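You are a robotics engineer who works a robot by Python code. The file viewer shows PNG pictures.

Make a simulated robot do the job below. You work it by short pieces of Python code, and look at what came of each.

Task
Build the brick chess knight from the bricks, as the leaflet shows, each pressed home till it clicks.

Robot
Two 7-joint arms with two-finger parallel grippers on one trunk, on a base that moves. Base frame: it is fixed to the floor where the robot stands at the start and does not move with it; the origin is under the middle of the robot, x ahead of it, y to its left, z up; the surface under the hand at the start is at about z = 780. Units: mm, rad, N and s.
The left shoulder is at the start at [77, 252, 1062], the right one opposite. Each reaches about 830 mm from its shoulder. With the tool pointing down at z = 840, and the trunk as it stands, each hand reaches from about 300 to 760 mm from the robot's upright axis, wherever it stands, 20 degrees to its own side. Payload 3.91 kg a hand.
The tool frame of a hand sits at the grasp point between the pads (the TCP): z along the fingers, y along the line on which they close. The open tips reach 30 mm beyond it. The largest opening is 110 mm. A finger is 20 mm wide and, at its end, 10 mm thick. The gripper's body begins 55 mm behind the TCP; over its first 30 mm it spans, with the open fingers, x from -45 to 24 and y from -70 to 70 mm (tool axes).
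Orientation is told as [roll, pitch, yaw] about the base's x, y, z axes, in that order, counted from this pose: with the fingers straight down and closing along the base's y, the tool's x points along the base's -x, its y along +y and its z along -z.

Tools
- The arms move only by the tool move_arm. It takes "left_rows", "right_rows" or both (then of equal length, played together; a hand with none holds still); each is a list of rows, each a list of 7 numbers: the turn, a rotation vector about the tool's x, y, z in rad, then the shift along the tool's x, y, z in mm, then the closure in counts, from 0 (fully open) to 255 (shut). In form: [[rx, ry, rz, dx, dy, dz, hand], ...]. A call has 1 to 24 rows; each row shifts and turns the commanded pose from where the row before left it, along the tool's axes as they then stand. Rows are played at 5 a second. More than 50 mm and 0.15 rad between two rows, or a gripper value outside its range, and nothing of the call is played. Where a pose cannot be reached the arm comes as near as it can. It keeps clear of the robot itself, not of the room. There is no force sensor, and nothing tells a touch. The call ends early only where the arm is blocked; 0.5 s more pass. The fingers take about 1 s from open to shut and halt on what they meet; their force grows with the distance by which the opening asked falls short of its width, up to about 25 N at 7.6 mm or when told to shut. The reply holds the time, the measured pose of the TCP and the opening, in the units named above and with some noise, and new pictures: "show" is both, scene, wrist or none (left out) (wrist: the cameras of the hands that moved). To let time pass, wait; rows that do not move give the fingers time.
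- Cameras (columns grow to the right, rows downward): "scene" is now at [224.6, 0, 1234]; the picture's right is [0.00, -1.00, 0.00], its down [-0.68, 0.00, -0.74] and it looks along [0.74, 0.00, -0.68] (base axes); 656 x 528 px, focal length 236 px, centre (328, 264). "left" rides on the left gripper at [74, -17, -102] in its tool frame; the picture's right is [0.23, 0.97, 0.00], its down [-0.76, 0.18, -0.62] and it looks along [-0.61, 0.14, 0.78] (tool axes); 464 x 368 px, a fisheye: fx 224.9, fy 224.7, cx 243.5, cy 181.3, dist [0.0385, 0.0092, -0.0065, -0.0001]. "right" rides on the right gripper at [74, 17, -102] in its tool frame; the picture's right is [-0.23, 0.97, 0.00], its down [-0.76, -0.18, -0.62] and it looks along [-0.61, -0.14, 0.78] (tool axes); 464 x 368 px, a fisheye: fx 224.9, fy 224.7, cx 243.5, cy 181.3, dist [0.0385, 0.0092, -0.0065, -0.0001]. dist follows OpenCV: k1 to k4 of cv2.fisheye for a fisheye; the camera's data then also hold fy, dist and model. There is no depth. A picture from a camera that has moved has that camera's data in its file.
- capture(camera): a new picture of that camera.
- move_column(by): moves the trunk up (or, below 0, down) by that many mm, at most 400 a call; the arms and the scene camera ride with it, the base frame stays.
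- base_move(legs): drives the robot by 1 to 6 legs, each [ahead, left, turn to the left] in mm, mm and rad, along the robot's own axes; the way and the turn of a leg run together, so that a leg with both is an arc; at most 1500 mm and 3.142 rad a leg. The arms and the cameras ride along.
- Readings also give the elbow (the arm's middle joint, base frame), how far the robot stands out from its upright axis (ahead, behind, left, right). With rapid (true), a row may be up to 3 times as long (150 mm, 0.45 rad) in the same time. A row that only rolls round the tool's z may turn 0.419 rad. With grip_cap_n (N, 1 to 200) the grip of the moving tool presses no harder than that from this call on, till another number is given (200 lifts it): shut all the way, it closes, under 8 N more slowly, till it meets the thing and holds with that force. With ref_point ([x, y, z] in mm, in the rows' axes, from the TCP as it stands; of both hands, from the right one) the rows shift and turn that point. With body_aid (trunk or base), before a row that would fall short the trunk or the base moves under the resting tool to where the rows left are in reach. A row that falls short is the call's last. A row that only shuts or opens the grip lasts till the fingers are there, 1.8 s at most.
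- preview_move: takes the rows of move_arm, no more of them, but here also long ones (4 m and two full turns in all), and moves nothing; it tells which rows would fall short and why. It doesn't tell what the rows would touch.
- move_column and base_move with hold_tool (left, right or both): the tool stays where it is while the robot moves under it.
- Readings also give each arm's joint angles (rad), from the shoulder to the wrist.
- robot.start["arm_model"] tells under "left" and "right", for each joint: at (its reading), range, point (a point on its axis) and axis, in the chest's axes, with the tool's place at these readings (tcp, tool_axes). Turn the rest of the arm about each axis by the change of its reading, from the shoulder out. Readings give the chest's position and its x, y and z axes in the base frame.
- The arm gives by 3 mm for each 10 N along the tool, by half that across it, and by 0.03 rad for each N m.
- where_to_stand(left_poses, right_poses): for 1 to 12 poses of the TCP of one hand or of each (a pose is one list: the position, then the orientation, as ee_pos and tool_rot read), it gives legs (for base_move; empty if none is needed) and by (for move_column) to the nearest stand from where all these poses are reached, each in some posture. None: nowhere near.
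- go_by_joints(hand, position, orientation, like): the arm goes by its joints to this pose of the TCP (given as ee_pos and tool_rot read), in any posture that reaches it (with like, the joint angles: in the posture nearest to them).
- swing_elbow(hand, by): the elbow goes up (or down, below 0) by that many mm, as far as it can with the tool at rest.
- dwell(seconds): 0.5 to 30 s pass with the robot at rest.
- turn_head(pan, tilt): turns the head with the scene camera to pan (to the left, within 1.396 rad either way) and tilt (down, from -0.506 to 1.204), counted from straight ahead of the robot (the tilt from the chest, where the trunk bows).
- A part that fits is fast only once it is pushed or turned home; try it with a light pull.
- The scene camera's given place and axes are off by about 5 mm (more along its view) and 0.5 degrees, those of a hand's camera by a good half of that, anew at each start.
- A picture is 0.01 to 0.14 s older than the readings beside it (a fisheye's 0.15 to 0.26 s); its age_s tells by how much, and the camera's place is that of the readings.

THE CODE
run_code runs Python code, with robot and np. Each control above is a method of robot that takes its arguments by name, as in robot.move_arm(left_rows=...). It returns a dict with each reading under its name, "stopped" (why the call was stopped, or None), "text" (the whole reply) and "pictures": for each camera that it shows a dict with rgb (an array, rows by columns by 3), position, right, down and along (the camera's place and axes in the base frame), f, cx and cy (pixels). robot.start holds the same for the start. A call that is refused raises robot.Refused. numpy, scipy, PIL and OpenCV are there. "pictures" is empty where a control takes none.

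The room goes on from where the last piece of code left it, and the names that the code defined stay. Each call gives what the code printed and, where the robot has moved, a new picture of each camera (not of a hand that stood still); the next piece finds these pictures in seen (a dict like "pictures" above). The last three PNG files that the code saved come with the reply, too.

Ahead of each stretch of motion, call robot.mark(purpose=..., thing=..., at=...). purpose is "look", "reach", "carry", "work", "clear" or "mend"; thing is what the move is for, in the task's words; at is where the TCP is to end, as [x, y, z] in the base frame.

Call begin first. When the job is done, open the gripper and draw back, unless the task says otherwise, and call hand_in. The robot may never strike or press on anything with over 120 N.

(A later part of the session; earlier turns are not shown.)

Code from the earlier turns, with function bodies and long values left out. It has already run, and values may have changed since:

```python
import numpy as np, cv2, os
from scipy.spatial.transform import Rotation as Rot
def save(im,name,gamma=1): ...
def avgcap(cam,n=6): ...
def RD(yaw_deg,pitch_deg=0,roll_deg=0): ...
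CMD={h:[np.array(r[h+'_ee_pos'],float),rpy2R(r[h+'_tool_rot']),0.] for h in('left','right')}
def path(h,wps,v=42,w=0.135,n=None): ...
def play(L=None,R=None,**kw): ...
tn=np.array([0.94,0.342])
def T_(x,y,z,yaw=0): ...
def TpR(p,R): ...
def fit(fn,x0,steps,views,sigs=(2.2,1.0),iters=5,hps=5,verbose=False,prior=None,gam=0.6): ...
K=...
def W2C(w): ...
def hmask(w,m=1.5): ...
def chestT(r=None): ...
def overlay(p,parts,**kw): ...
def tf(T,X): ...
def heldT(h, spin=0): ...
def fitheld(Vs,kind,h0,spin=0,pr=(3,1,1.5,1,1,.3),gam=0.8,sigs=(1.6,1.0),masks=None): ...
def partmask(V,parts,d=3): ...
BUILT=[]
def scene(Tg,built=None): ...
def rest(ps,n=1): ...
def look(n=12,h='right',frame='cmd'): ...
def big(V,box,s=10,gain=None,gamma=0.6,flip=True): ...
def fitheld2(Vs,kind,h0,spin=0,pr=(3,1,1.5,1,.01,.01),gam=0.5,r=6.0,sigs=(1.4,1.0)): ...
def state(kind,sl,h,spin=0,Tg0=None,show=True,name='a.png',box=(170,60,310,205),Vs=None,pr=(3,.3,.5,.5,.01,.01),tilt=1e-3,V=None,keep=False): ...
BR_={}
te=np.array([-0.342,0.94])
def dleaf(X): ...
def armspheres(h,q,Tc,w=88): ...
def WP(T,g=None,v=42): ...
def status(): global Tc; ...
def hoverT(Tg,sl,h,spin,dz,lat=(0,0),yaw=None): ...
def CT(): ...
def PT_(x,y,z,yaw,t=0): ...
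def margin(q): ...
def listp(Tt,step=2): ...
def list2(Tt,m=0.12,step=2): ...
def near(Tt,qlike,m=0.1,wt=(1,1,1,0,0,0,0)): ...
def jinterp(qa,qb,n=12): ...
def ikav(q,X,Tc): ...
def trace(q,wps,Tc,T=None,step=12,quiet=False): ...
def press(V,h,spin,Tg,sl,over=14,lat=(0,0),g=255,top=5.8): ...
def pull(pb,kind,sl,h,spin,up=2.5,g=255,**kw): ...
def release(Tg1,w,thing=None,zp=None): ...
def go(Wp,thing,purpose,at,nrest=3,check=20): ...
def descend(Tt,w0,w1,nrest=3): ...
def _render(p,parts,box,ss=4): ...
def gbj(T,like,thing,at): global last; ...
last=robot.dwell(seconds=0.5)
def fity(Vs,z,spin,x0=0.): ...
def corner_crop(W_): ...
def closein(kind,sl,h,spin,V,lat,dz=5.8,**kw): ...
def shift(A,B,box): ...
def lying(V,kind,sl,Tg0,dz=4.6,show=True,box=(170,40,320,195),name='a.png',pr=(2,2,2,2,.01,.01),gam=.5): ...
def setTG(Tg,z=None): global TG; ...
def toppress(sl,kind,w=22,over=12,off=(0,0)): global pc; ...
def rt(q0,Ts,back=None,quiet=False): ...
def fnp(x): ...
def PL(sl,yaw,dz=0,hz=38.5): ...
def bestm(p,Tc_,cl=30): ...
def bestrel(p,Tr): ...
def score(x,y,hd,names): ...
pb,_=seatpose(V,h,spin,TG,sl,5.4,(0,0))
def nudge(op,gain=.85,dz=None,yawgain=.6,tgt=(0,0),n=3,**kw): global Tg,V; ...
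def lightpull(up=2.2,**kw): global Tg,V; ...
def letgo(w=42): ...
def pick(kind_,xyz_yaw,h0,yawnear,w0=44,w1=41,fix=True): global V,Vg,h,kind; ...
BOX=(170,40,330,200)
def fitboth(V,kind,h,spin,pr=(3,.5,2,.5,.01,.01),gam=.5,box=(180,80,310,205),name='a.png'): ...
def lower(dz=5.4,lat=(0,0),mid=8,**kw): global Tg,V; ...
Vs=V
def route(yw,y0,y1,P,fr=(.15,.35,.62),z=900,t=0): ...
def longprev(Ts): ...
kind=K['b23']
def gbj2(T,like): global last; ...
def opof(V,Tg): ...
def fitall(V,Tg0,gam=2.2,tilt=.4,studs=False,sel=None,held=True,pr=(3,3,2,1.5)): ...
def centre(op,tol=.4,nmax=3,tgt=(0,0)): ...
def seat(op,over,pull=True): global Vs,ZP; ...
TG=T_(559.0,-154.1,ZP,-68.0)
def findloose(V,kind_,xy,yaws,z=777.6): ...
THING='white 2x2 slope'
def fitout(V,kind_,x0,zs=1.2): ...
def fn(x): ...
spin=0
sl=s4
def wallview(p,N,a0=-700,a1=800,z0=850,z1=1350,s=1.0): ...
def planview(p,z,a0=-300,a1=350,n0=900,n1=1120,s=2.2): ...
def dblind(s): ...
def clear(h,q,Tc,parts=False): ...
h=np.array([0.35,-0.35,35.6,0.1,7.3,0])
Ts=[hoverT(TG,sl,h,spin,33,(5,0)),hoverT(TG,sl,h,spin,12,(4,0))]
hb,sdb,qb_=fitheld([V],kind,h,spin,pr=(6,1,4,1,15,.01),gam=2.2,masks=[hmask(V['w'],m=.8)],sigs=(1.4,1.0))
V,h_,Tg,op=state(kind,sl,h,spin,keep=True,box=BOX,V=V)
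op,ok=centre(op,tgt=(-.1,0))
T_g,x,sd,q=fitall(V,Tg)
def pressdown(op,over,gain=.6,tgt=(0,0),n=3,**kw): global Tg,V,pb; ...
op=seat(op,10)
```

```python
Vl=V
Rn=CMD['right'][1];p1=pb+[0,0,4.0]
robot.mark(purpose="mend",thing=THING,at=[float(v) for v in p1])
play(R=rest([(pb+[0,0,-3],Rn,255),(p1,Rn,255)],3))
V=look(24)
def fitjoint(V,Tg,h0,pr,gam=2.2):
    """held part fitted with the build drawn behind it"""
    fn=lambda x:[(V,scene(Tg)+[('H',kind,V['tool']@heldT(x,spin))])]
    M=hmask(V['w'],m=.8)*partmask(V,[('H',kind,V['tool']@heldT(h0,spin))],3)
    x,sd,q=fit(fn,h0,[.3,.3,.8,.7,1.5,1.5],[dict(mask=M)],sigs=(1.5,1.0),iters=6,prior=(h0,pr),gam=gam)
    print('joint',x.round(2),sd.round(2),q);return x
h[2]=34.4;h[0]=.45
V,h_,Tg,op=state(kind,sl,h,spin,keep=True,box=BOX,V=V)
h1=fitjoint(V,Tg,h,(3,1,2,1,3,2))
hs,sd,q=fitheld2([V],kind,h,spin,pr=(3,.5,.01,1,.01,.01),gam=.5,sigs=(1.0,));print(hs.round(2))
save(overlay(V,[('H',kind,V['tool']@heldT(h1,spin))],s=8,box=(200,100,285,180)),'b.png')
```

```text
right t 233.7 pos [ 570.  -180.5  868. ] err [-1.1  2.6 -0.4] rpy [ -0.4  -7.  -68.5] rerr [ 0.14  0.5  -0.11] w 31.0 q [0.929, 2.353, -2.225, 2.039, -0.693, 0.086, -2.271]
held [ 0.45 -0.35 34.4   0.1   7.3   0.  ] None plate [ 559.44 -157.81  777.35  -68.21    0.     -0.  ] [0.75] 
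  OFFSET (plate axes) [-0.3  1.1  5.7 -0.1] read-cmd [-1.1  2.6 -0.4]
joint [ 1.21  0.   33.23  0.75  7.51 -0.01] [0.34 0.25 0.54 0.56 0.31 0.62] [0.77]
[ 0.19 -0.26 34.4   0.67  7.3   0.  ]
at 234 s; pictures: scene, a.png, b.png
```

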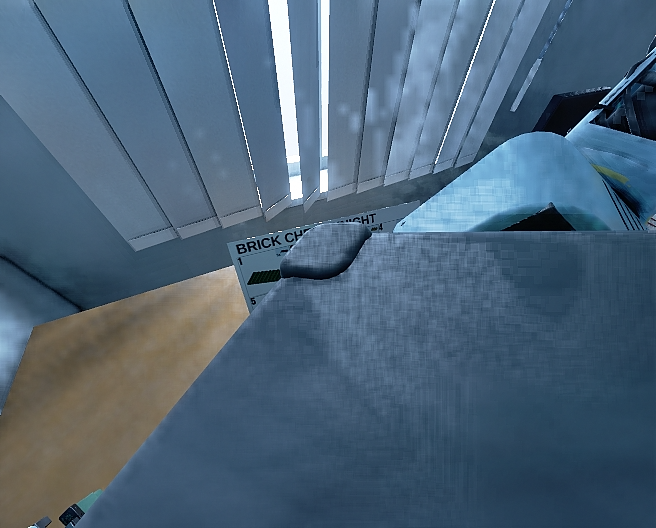

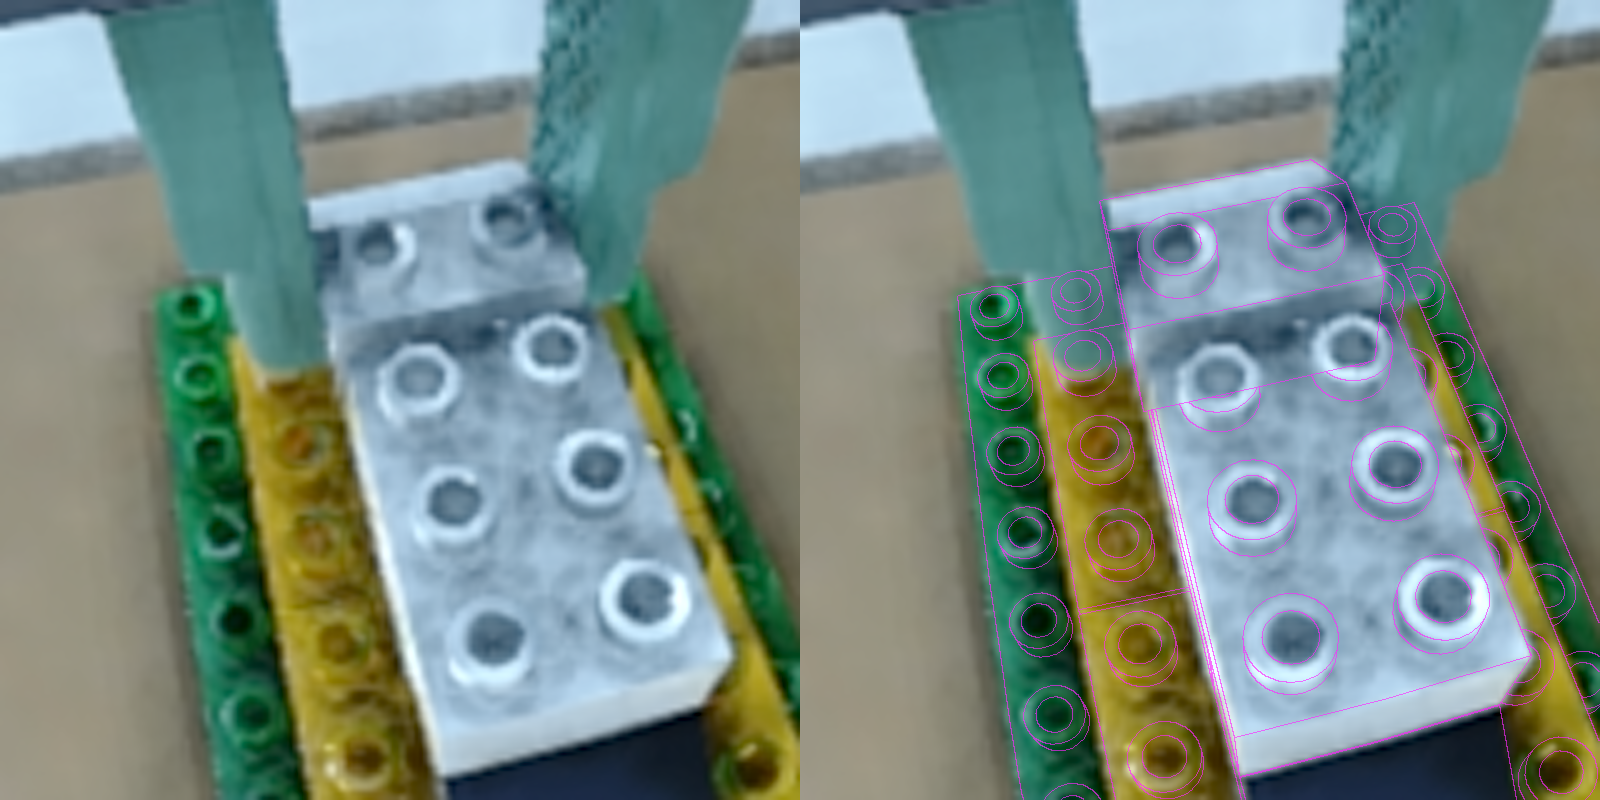

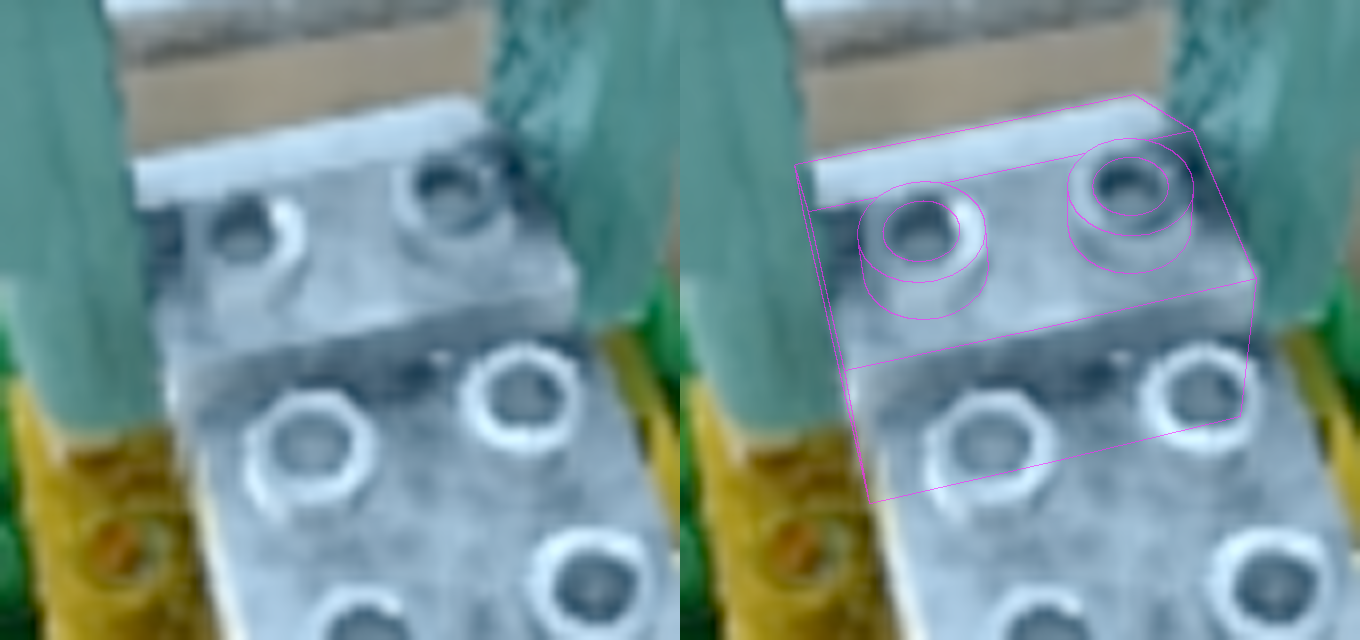

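```python
h=np.array([.3,-.28,34.4,.4,7.3,0]);op=opof(V,Tg)[:4];print(op.round(2))
op=nudge(op,gain=.9,dz=4.6,tgt=(-.1,0))
if np.abs(op[:2]-[-.1,0]).max()<.55:
    op=nudge(op,gain=.5,dz=2.2,tgt=(-.1,0),yawgain=0,name='b.png')
```

```text
[-0.15  1.17  5.72  0.2 ]
right t 234.6 pos [ 570.4 -180.5  867.6] err [0.2 3.  0.3] rpy [ -0.4  -7.  -68.5] rerr [0.14 0.5  0.  ] w 31.0 q [0.932, 2.351, -2.232, 2.039, -0.695, 0.082, -2.271]
held [ 0.3  -0.28 34.4   0.4   7.3   0.  ] None plate [ 559.5  -157.39  777.8   -68.36    0.     -0.  ] [0.75] 
  OFFSET (plate axes) [ 0.26 -0.01  4.15  0.23] read-cmd [0.2 3.  0.3]
right t 235.5 pos [ 570.7 -180.9  866.2] err [0.6 2.4 0.8] rpy [ -0.4  -7.1 -68.5] rerr [0.03 0.45 0.  ] w 31.0 q [0.934, 2.349, -2.234, 2.037, -0.695, 0.08, -2.271]
held [ 0.3  -0.28 34.4   0.4   7.3   0.  ] None plate [ 559.29 -157.27  776.38  -68.55    0.     -0.  ] [0.76] 
  OFFSET (plate axes) [0.27 0.25 3.62 0.43] read-cmd [0.6 2.4 0.8]
at 236 s; pictures: scene, a.png, b.png
```

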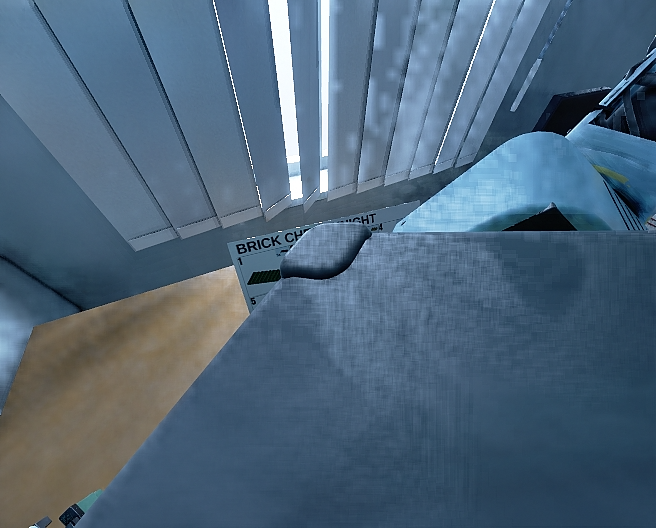

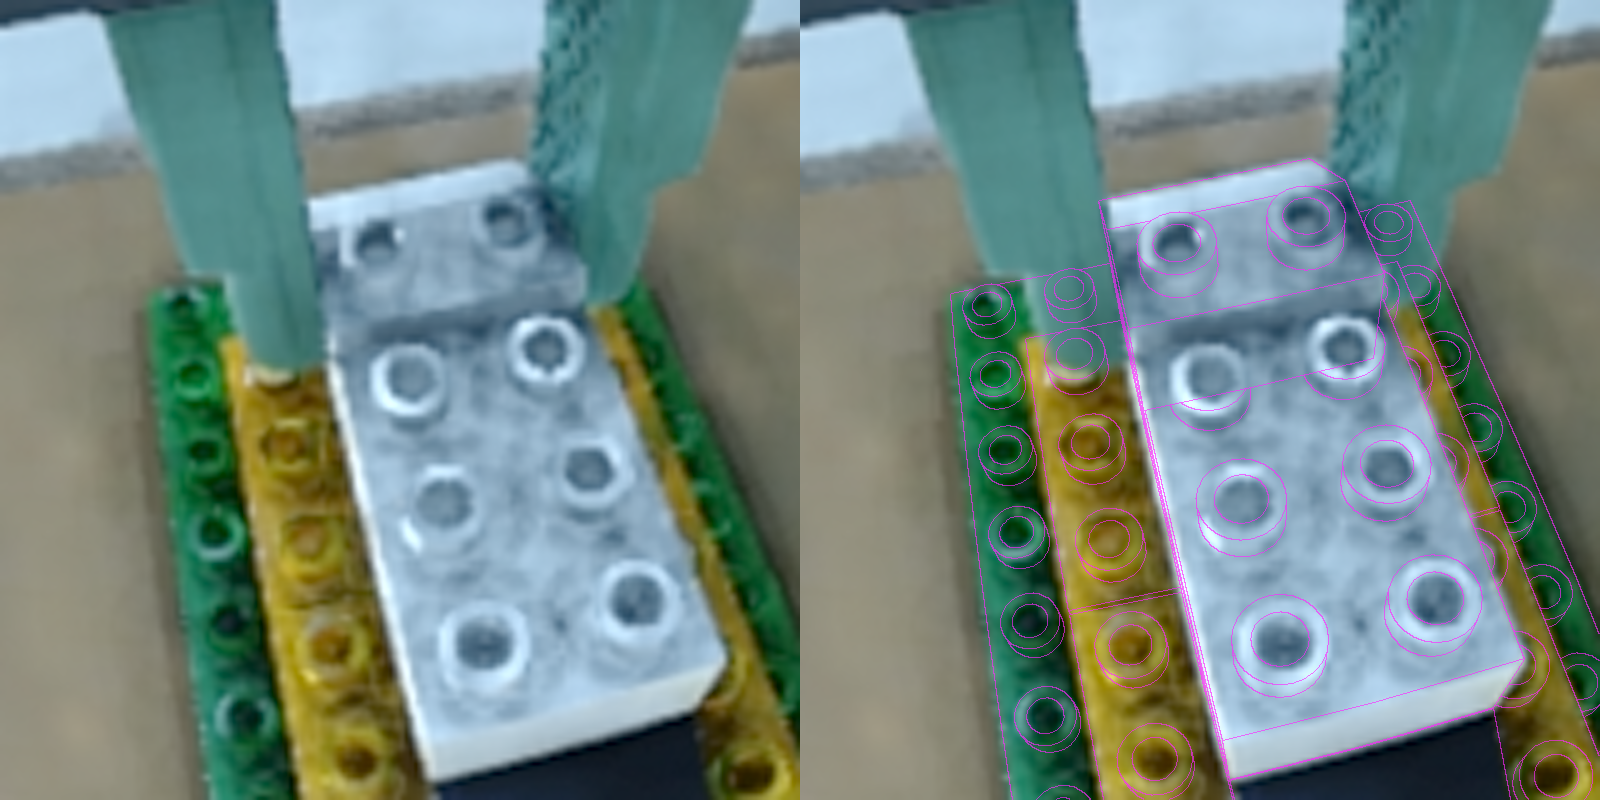

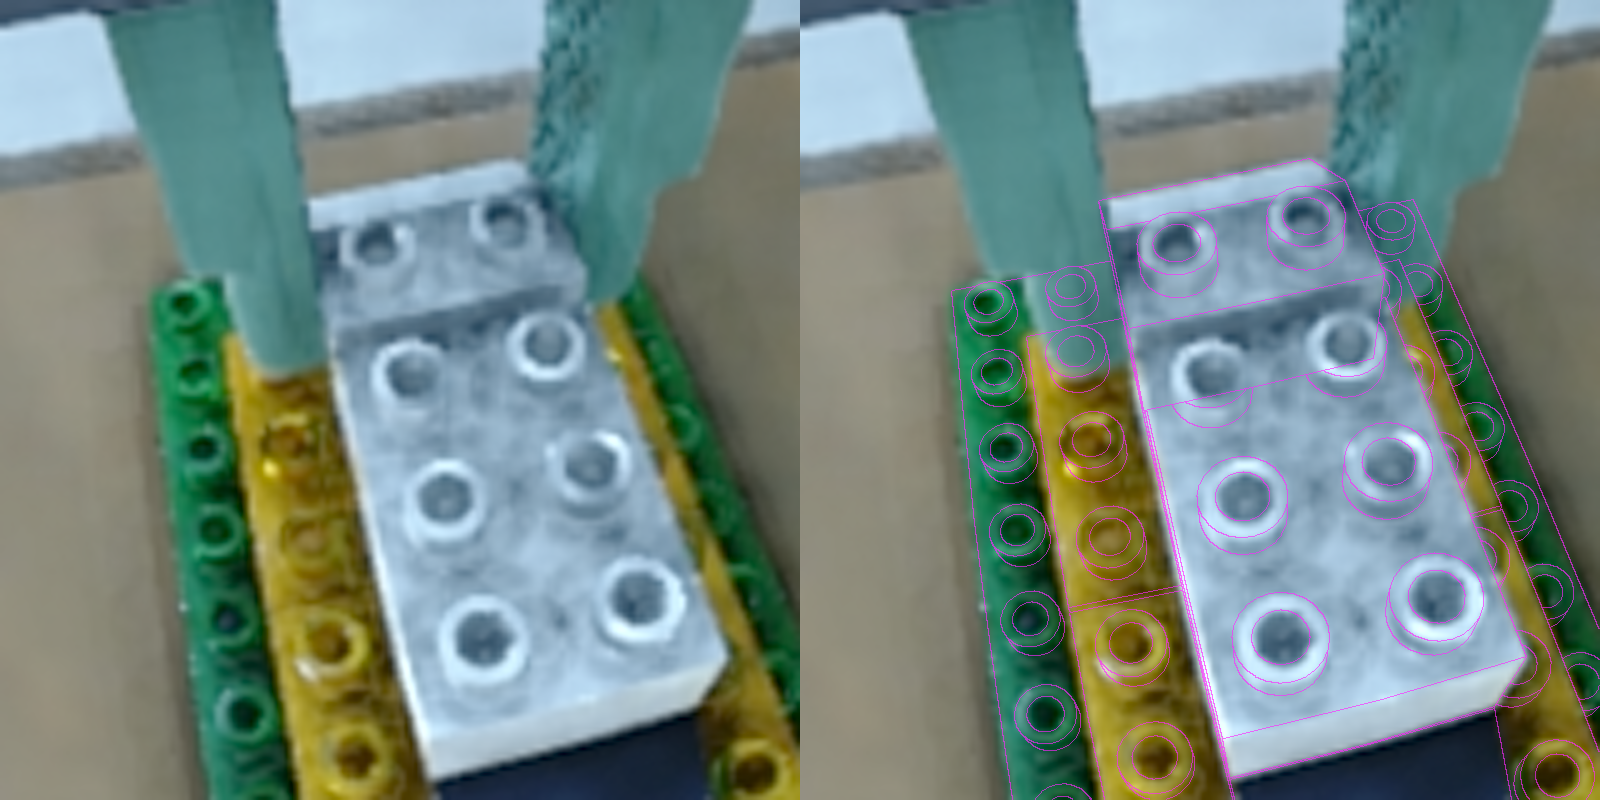

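```python
Vs=V;op[2]=2.2
op=pressdown(op,8.5,gain=0)
print(shift(Vs,V,(215,135,268,165)))
```

```text
right t 237.0 pos [ 569.1 -181.6  862.3] err [-1.2  2.3  7.6] rpy [  0.2  -7.7 -68.4] rerr [-0.35 -0.31  0.13] w 31.0 q [0.935, 2.334, -2.244, 2.035, -0.696, 0.051, -2.265]
held [ 0.3  -0.28 34.4   0.4   7.3   0.  ] None plate [ 559.67 -157.72  769.86  -68.16    0.     -0.  ] [0.8] 
  OFFSET (plate axes) [ 0.35 -0.15 -0.55  0.03] read-cmd [-1.2  2.3  7.6]
studs [ 0.14 -0.32 34.44  0.28] [0.61 0.15 1.03 0.44] [0.74] outline [ 0.43 -0.31 34.22  0.07] [0.43 0.13 0.68 0.37] [0.69]
w 31.0
(array([0.11, 0.51]), 0.67)
at 237 s; pictures: scene, right, a.png
```

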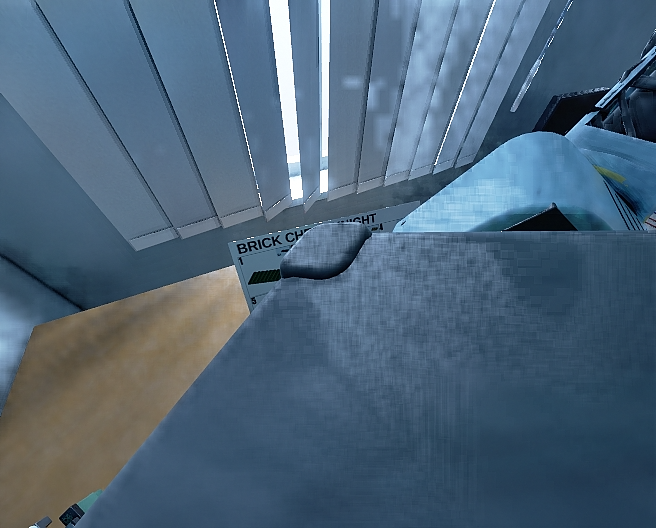

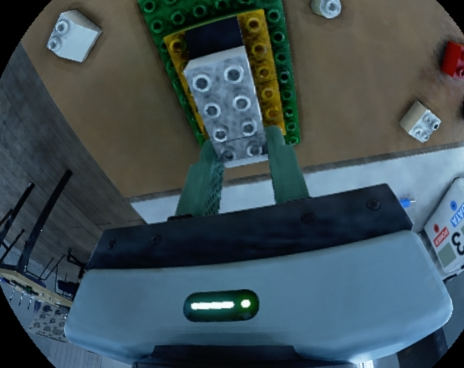

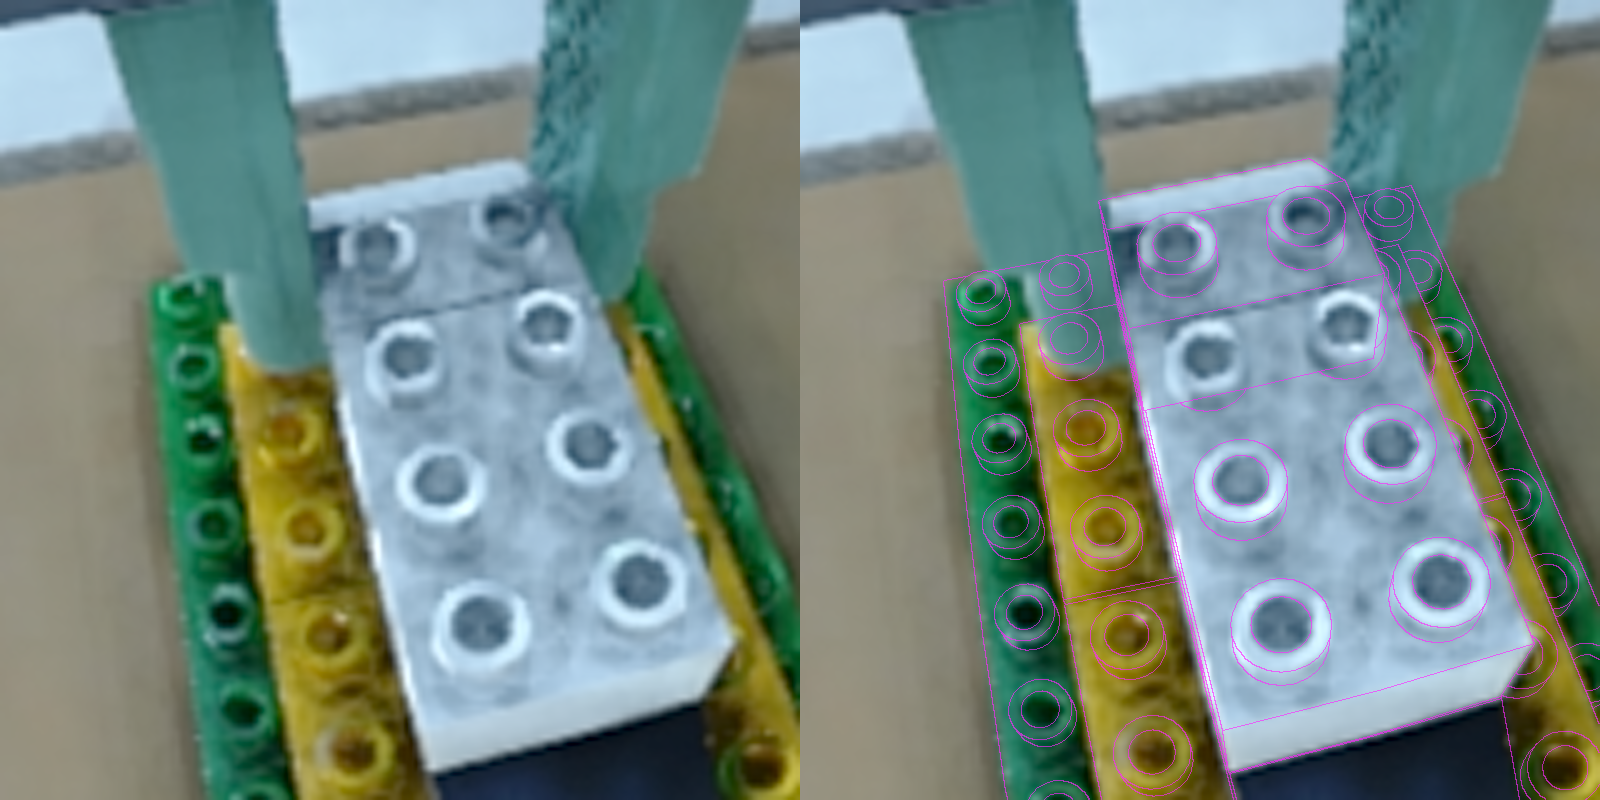

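```python
ZP=777.5
op=lightpull()
def AN(a,n,z): return np.r_[a*te+n*tn,z]
def pushT(a,n,z=935,lean=25):
    Rm=Rot.from_rotvec(-np.radians(lean)*np.r_[te,0]).as_matrix()@RD(290)
    return TpR(AN(a,n,z)-Rm@np.array([0,64,30.]),Rm)
print(pushT(0,990).round(2))
Tc=chestT();q0=last['right_joint angles']
way=[PT_(572,-184,905,292),PT_(750,-110,925,290),pushT(-190,905,lean=15),pushT(-14,930),pushT(7,992),pushT(7,940),pushT(112,940),pushT(125,994),pushT(120,950),PT_(770,283,864,248),PT_(770,283,816,248)]
q=np.array(q0)
for T in way:
    q=trace(q,[T],Tc);s=armspheres('right',q,Tc,w=110);print('      N max: arm %.0f body %.0f cam %.0f; leaflet %.0f'%(*[(s[i,:2]@tn+s[i,3]).max() for i in (slice(0,16),slice(16,21),slice(21,23))],(dleaf(s[:,:3])-s[:,3]).min()))
```

```text
held [ 0.3  -0.28 34.4   0.4   7.3   0.  ] None plate [ 559.38 -157.21  780.15  -68.21    0.     -0.  ] [0.76] 
  OFFSET (plate axes) [ 0.29 -0.04 -0.14  0.08] read-cmd [ 0.1  3.  -0.5]
build lifted by 2.6
[[ -0.34   0.85   0.4  864.18]
 [  0.94   0.31   0.14 314.41]
 [ -0.     0.42  -0.91 935.13]
 [  0.     0.     0.     1.  ]]
  to [ 572. -184.  905.] arm 189 hand 125 j2 0.08 err 0.000 dq 0.11 [ 0.98  2.49 -2.19  1.98 -0.45  0.36 -2.58] E [ 472.  -96. 1373.]
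      N max: arm 531 body 562 cam 521; leaflet 144
  to [ 750. -110.  925.] arm 127 hand 59 j2 0.11 err 0.000 dq 0.10 [ 0.55  2.25 -1.64  1.69 -0.18  0.56 -2.38] E [ 583.  -22. 1360.]
      N max: arm 723 body 754 cam 716; leaflet 60
  to [850. 107. 947.] arm 65 hand 34 j2 0.22 err 0.000 dq 0.03 [ 0.12  2.35 -0.97  1.8  -0.11  0.3  -1.99] E [ 620.   78. 1378.]
      N max: arm 843 body 902 cam 856; leaflet 64
  to [813. 281. 935.] arm 45 hand 54 j2 0.00 err 0.034 dq 0.21 [-0.21  2.57 -0.55  2.02  0.18 -0.11 -1.86] E [ 624.  195. 1382.]
      N max: arm 834 body 907 cam 860; leaflet 45
  to [864. 322. 935.] arm 55 hand -3 j2 0.00 err 0.071 dq 0.20 [-0.36  2.57 -0.48  1.78  0.23  0.05 -1.82] E [ 638.  221. 1355.]
      N max: arm 893 body 965 cam 921; leaflet 92
  to [815. 304. 935.] arm 51 hand 10 j2 0.00 err 0.050 dq 0.26 [-0.24  2.57 -0.48  1.99  0.63 -0.1  -2.27] E [ 626.  202. 1378.]
      N max: arm 843 body 917 cam 870; leaflet 51
  to [779. 403. 935.] arm 49 hand 39 j2 0.00 err 0.008 dq 0.19 [-0.31  2.54 -0.09  1.94  1.34 -0.42 -2.9 ] E [ 633.  218. 1364.]
      N max: arm 846 body 921 cam 872; leaflet 49
  to [825. 433. 935.] arm 60 hand -14 j2 0.00 err 0.175 dq 0.11 [-0.42  2.43  0.08  1.71  1.57 -0.54 -3.  ] E [ 657.  209. 1327.]
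      N max: arm 900 body 971 cam 943; leaflet 94
  to [786. 414. 935.] arm 57 hand -4 j7 0.00 err 0.001 dq 0.05 [-0.33  2.53 -0.05  1.9   1.4  -0.45 -2.98] E [ 637.  220. 1357.]
      N max: arm 856 body 931 cam 882; leaflet 57
  to [770. 283. 864.] arm 27 hand 33 j7 0.00 err 0.029 dq 0.09 [-0.35  1.73  0.28  1.81  1.57 -1.08 -3.  ] E [ 675.   28. 1199.]
      N max: arm 877 body 889 cam 919; leaflet 27
  to [770. 283. 816.] arm 13 hand 46 j7 0.00 err 0.000 dq 0.11 [-0.67  1.79  0.43  1.74  1.57 -0.92 -2.99] E [ 684.   52. 1192.]
      N max: arm 877 body 889 cam 919; leaflet 13
at 238 s; pictures: scene, a.png
```

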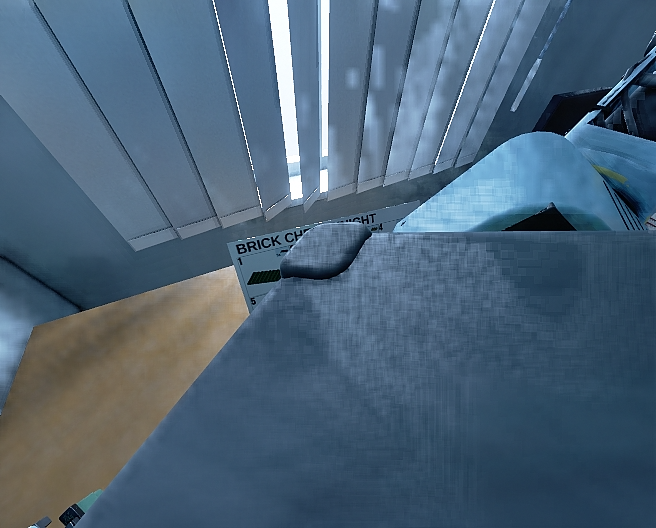

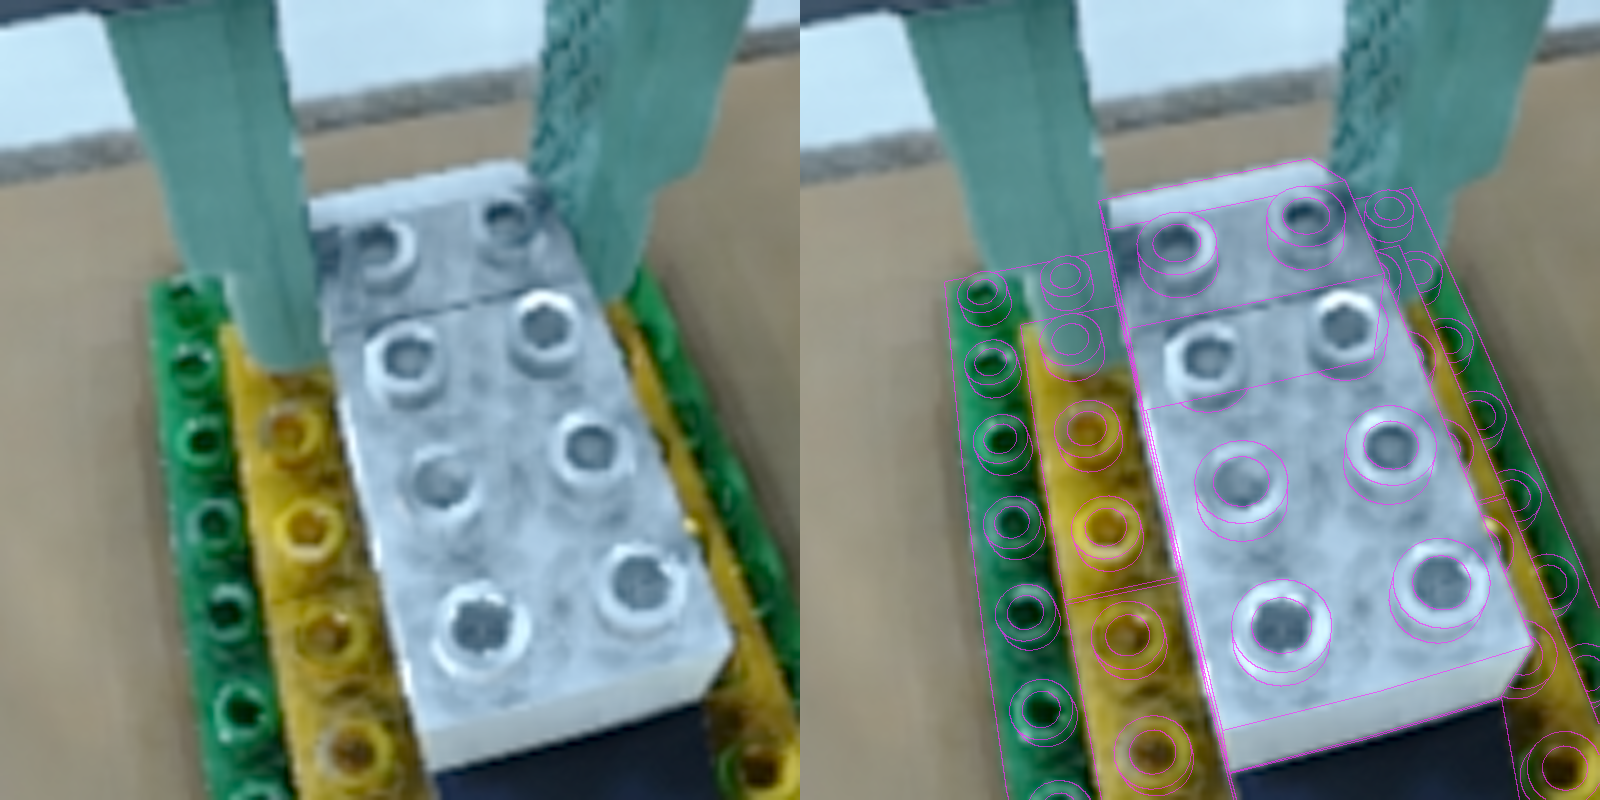

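```python
BUILT.append(('ws3',kind,sl.copy()));TG=T_(559.4,-157.3,ZP,-68.2)
def pushT(a,n,z=915,lean=12,yaw=290):
    Rm=Rot.from_rotvec(-np.radians(lean)*np.r_[te,0]).as_matrix()@RD(yaw);sg=np.sign(Rm[:2,1]@tn)
    return TpR(AN(a,n,z)-Rm@np.array([0,64*sg,30.]),Rm)
for lean,yaw,z in ((12,290,915),(12,110,915),(16,290,905)):
    print(lean,yaw,z);P=lambda a,n,l=lean:pushT(a,n,z,l,yaw)
    way=[PT_(572,-184,905,292),PT_(750,-110,925,290 if yaw==290 else 220),T_(0,0,0)@pushT(-190,920,z,lean/2,290 if yaw==290 else 160),P(-14,935),P(7,992),P(7,945),P(112,945),P(125,994),P(120,950),PT_(770,283,864,248 if yaw==290 else 158),PT_(770,283,816,248 if yaw==290 else 158)]
    q=np.array(q0)
    for T in way:
        q=trace(q,[T],Tc)
```

```text
12 290 915
  to [ 572. -184.  905.] arm 189 hand 125 j2 0.08 err 0.000 dq 0.11 [ 0.98  2.49 -2.19  1.98 -0.45  0.36 -2.58] E [ 472.  -96. 1373.]
  to [ 750. -110.  925.] arm 127 hand 59 j2 0.11 err 0.000 dq 0.10 [ 0.55  2.25 -1.64  1.69 -0.18  0.56 -2.38] E [ 583.  -22. 1360.]
  to [867. 113. 938.] arm 80 hand 41 j2 0.26 err 0.000 dq 0.04 [-0.03  2.31 -0.86  1.61 -0.16  0.54 -1.9 ] E [ 641.   98. 1356.]
  to [819. 283. 931.] arm 81 hand 28 j2 0.16 err 0.000 dq 0.10 [-0.15  2.4  -0.41  1.84 -0.89  0.38 -0.9 ] E [ 641.  151. 1364.]
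  to [865. 322. 931.] arm 25 hand -29 j2 0.18 err 0.000 dq 0.05 [-0.3   2.34 -0.21  1.58 -0.83  0.54 -0.98] E [ 661.  163. 1331.]
  to [821. 306. 931.] arm 40 hand -13 j2 0.16 err 0.000 dq 0.07 [-0.19  2.4  -0.33  1.8  -0.92  0.42 -0.84] E [ 645.  160. 1358.]
  to [785. 405. 931.] arm 72 hand 18 j2 0.16 err 0.000 dq 0.07 [-0.36  2.4   0.05  1.75 -1.2   0.62 -0.45] E [ 657.  191. 1333.]
  to [827. 434. 931.] arm 23 hand -31 j2 0.18 err 0.000 dq 0.06 [-0.5   2.38  0.19  1.52 -1.09  0.71 -0.62] E [ 668.  208. 1305.]
  to [787. 414. 931.] arm 37 hand -16 j2 0.16 err 0.000 dq 0.07 [-0.38  2.41  0.08  1.73 -1.19  0.63 -0.45] E [ 657.  198. 1330.]
  to [770. 283. 864.] arm 56 hand 17 j2 0.17 err 0.000 dq 0.05 [-0.31  2.22 -0.2   1.81 -1.05  0.56 -0.05] E [ 672.  134. 1306.]
  to [770. 283. 816.] arm 37 hand 46 j2 0.35 err 0.000 dq 0.07 [-0.51  2.21 -0.11  1.74 -1.07  0.47 -0.03] E [ 685.  153. 1273.]
12 110 915
  to [ 572. -184.  905.] arm 189 hand 125 j2 0.08 err 0.000 dq 0.11 [ 0.98  2.49 -2.19  1.98 -0.45  0.36 -2.58] E [ 472.  -96. 1373.]
  to [ 750. -110.  925.] arm 120 hand 90 j2 0.11 err 0.000 dq 0.12 [ 0.23  2.25 -1.58  1.69  0.34  0.58 -1.56] E [ 617.   28. 1357.]
  to [905.  75. 941.] arm 73 hand 39 j2 0.16 err 0.000 dq 0.09 [-0.42  2.4  -1.    1.39  0.64  0.76 -0.23] E [ 666.  172. 1319.]
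  to [819. 283. 931.] arm 75 hand 27 j2 0.03 err 0.000 dq 0.13 [-0.23  2.53 -0.48  1.84 -0.43  0.29  1.87] E [ 630.  192. 1374.]
  to [865. 322. 931.] arm 25 hand -29 j2 0.06 err 0.000 dq 0.08 [-0.31  2.39 -0.25  1.58 -0.71  0.5   2.08] E [ 656.  177. 1337.]
  to [821. 306. 931.] arm 41 hand -13 j2 0.16 err 0.000 dq 0.08 [-0.19  2.4  -0.33  1.8  -0.92  0.42  2.3 ] E [ 645.  160. 1358.]
  to [785. 405. 931.] arm 72 hand 18 j2 0.15 err 0.000 dq 0.07 [-0.36  2.41  0.04  1.75 -1.18  0.6   2.68] E [ 655.  196. 1336.]
  to [827. 434. 931.] arm 23 hand -31 j2 0.16 err 0.000 dq 0.06 [-0.5   2.4   0.18  1.52 -1.07  0.7   2.52] E [ 666.  211. 1307.]
  to [787. 414. 931.] arm 38 hand -16 j2 0.15 err 0.000 dq 0.07 [-0.38  2.41  0.08  1.73 -1.18  0.62  2.68] E [ 657.  200. 1332.]
  to [770. 283. 864.] arm 47 hand 17 j2 0.18 err 0.000 dq 0.07 [-0.25  2.02 -0.08  1.81 -1.31  0.76  1.66] E [ 678.   83. 1271.]
  to [770. 283. 816.] arm 30 hand 80 j2 0.54 err 0.000 dq 0.06 [-0.49  2.03  0.04  1.74 -1.34  0.66  1.68] E [ 689.  105. 1245.]
16 290 905
  to [ 572. -184.  905.] arm 189 hand 125 j2 0.08 err 0.000 dq 0.11 [ 0.98  2.49 -2.19  1.98 -0.45  0.36 -2.58] E [ 472.  -96. 1373.]
  to [ 750. -110.  925.] arm 127 hand 59 j2 0.11 err 0.000 dq 0.10 [ 0.55  2.25 -1.64  1.69 -0.18  0.56 -2.38] E [ 583.  -22. 1360.]
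  to [866. 113. 926.] arm 74 hand 41 j2 0.28 err 0.000 dq 0.04 [-0.03  2.29 -0.86  1.63 -0.16  0.47 -1.9 ] E [ 644.   94. 1351.]
  to [818. 283. 916.] arm 76 hand 35 j2 0.06 err 0.000 dq 0.11 [-0.25  2.51 -0.47  1.88 -0.76  0.17 -0.95] E [ 636.  190. 1367.]
  to [865. 322. 916.] arm 39 hand -22 j2 0.09 err 0.000 dq 0.09 [-0.32  2.37 -0.25  1.64 -0.92  0.4  -0.87] E [ 660.  173. 1331.]
  to [820. 306. 916.] arm 54 hand -7 j2 0.14 err 0.000 dq 0.11 [-0.23  2.42 -0.35  1.84 -1.14  0.3  -0.61] E [ 646.  170. 1355.]
  to [784. 405. 916.] arm 75 hand 25 j2 0.15 err 0.000 dq 0.08 [-0.38  2.4   0.05  1.8  -1.41  0.55 -0.24] E [ 659.  196. 1329.]
  to [826. 434. 916.] arm 37 hand -24 j2 0.17 err 0.000 dq 0.06 [-0.51  2.38  0.18  1.57 -1.26  0.64 -0.46] E [ 669.  209. 1301.]
  to [786. 414. 916.] arm 51 hand -10 j2 0.17 err 0.000 dq 0.07 [-0.41  2.4   0.08  1.77 -1.4   0.57 -0.25] E [ 660.  200. 1324.]
  to [770. 283. 864.] arm 52 hand 23 j2 0.18 err 0.000 dq 0.03 [-0.28  2.14 -0.15  1.81 -1.17  0.64  0.02] E [ 676.  112. 1293.]
  to [770. 283. 816.] arm 34 hand 46 j2 0.43 err 0.000 dq 0.07 [-0.5   2.13 -0.05  1.74 -1.2   0.55  0.05] E [ 687.  132. 1262.]
at 238 s; pictures: none, as the robot has not moved
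```

```python
P=lambda a,n,l=14:pushT(a,n,910,l,290)
pn,Rn=letgo()
Wp=[(TpR(pn-Rn[:,2]*38,Rn),W2C(44),20),(PT_(750,-110,925,290),W2C(70)),(P(-190,910,7),W2C(110)),(P(-14,922),None,36)]
ok=go(Wp,'window blind slat','mend',P(7,992)[:3,3],check=10)
V=look(16);Ps3=avgcap('scene',16)
def mark_plan(im,pts,a1=350,n1=1120,s=2.2):
    for a,n in pts: cv2.circle(im,(int((a1-a)*s),int((n1-n)*s)),4,(255,0,255),1)
    return im
save(np.vstack([planview(p,872) for p in (Ps3,V)]),'a.png');save(big(V,(0,0,464,368),s=2,gain=1),'b.png')
tipP=tf(V['read'],np.array([0,64,30.]));print('tip',tipP[:2]@te,tipP[:2]@tn,tipP[2])
```

```text
sim worst clear 39 margin 0.09 err 0.000 dq 0.10 q6min 0.09 [-0.18  2.48 -0.47  1.91 -0.89  0.24 -0.86]
right t 243.4 pos [805.4 280.8 924. ] err [-0.9  2.4  0.4] rpy [ 13.8   0.3 -70. ] rerr [0.24 0.36 0.04] w 110.1 q [-0.22, 2.541, -0.492, 1.906, -0.536, 0.199, -1.164]
clear arm 77 hand 43 chest [142.6, 271.4, 1183.1] Lelbow along 632 fk-read [0.5 0.9 1.1]
tip -11.35198322767576 922.4257513701248 910.0730795341044
at 243 s; pictures: scene, right, a.png, b.png
```

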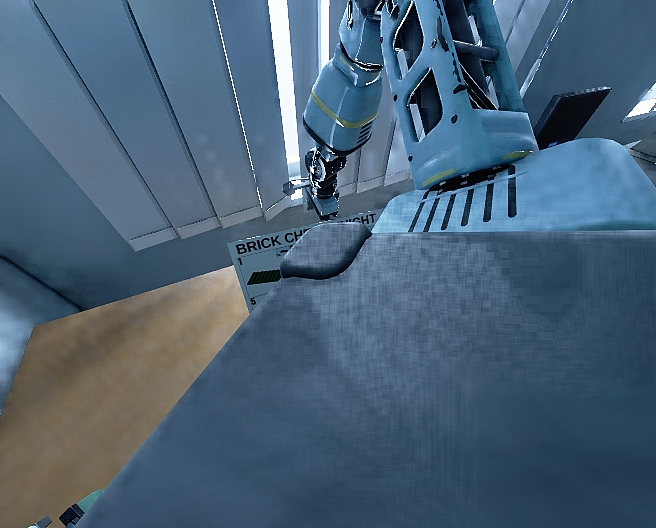

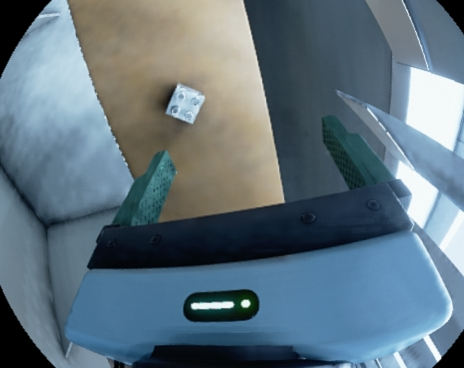

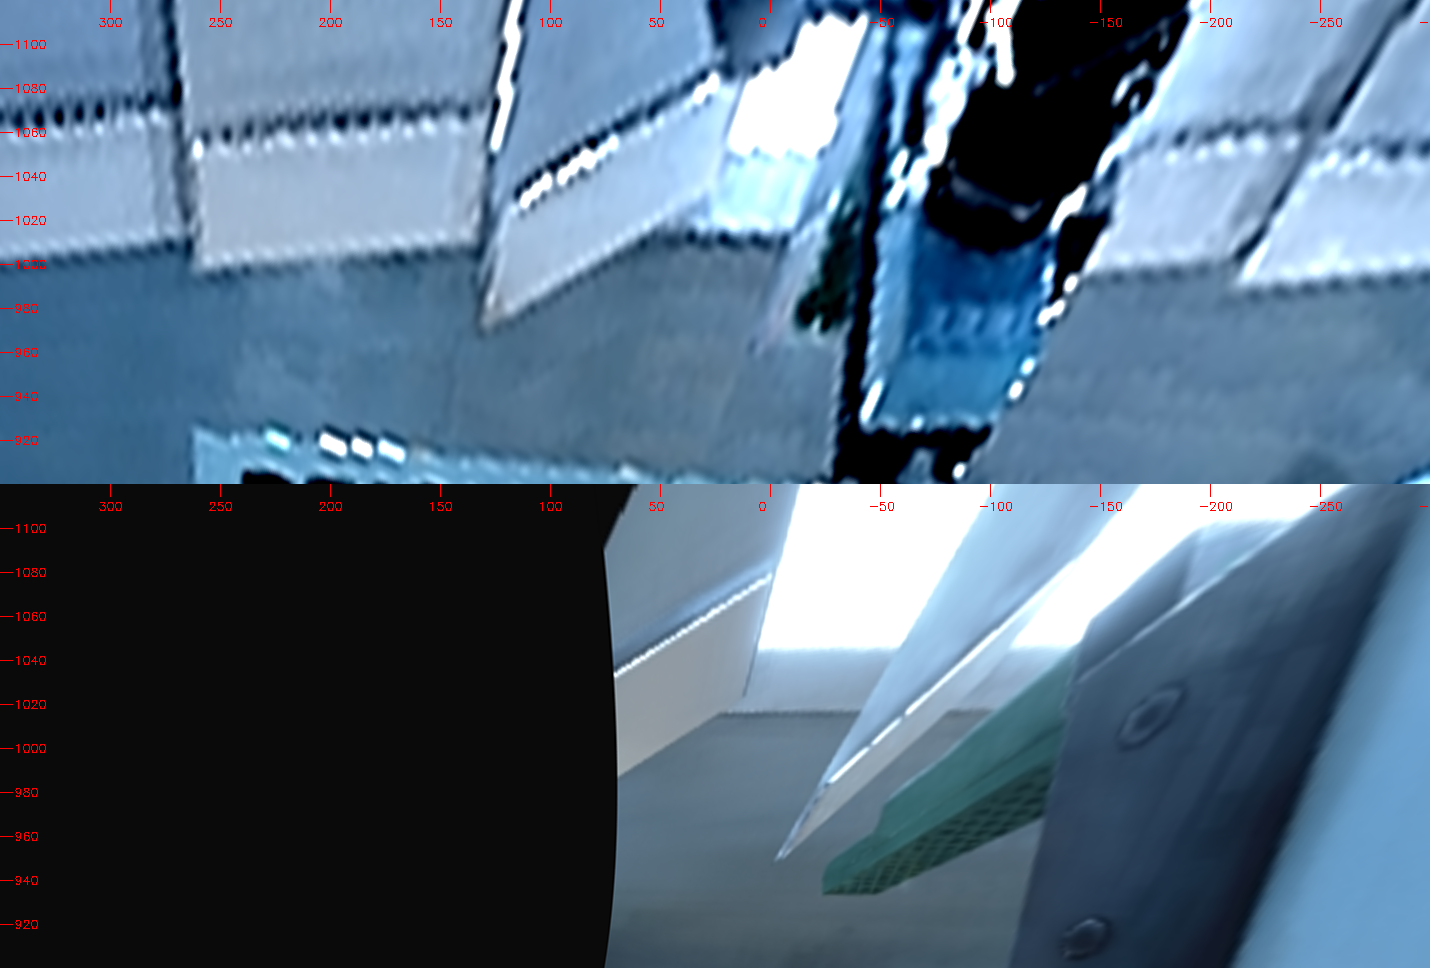

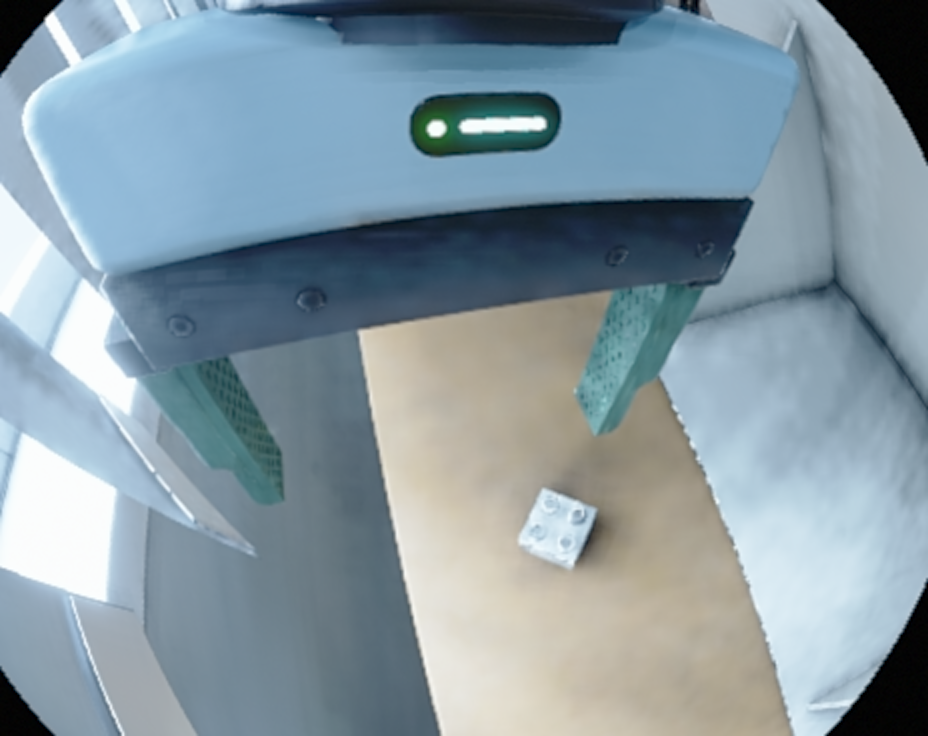

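```python
xw=fitout(V,K['b22'],np.r_[BR_['w22b'][1][:2],777,BR_['w22b'][1][2]],zs=2)
robot.mark(purpose="mend",thing='window blind slat',at=[float(v) for v in P(-3,982)[:3,3]])
play(R=rest(path('right',[WP(P(-14,942),None,12),WP(P(-10,962),None,6),WP(P(-3,982),None,5)]),3));status()
V=look(16);Ps3=avgcap('scene',16)
save(np.vstack([planview(p,875) for p in (Ps3,V)]),'a.png');save(big(V,(0,0,464,368),s=2,gain=1),'b.png')
```

```text
linear outline [773.93 281.41 777.37 -23.87] [0.06 0.14 0.47 0.25] [0.92]
right t 246.3 pos [858.6 312.2 924.1] err [-0.3  2.9  0.5] rpy [ 13.8   0.3 -70. ] rerr [0.24 0.36 0.04] w 110.1 q [-0.305, 2.421, -0.319, 1.646, -0.675, 0.4, -1.08]
clear arm 39 hand -18 chest [142.7, 271.0, 1183.3] Lelbow along 632 fk-read [0.6 0.2 0.1]
at 246 s; pictures: scene, right, a.png, b.png
```

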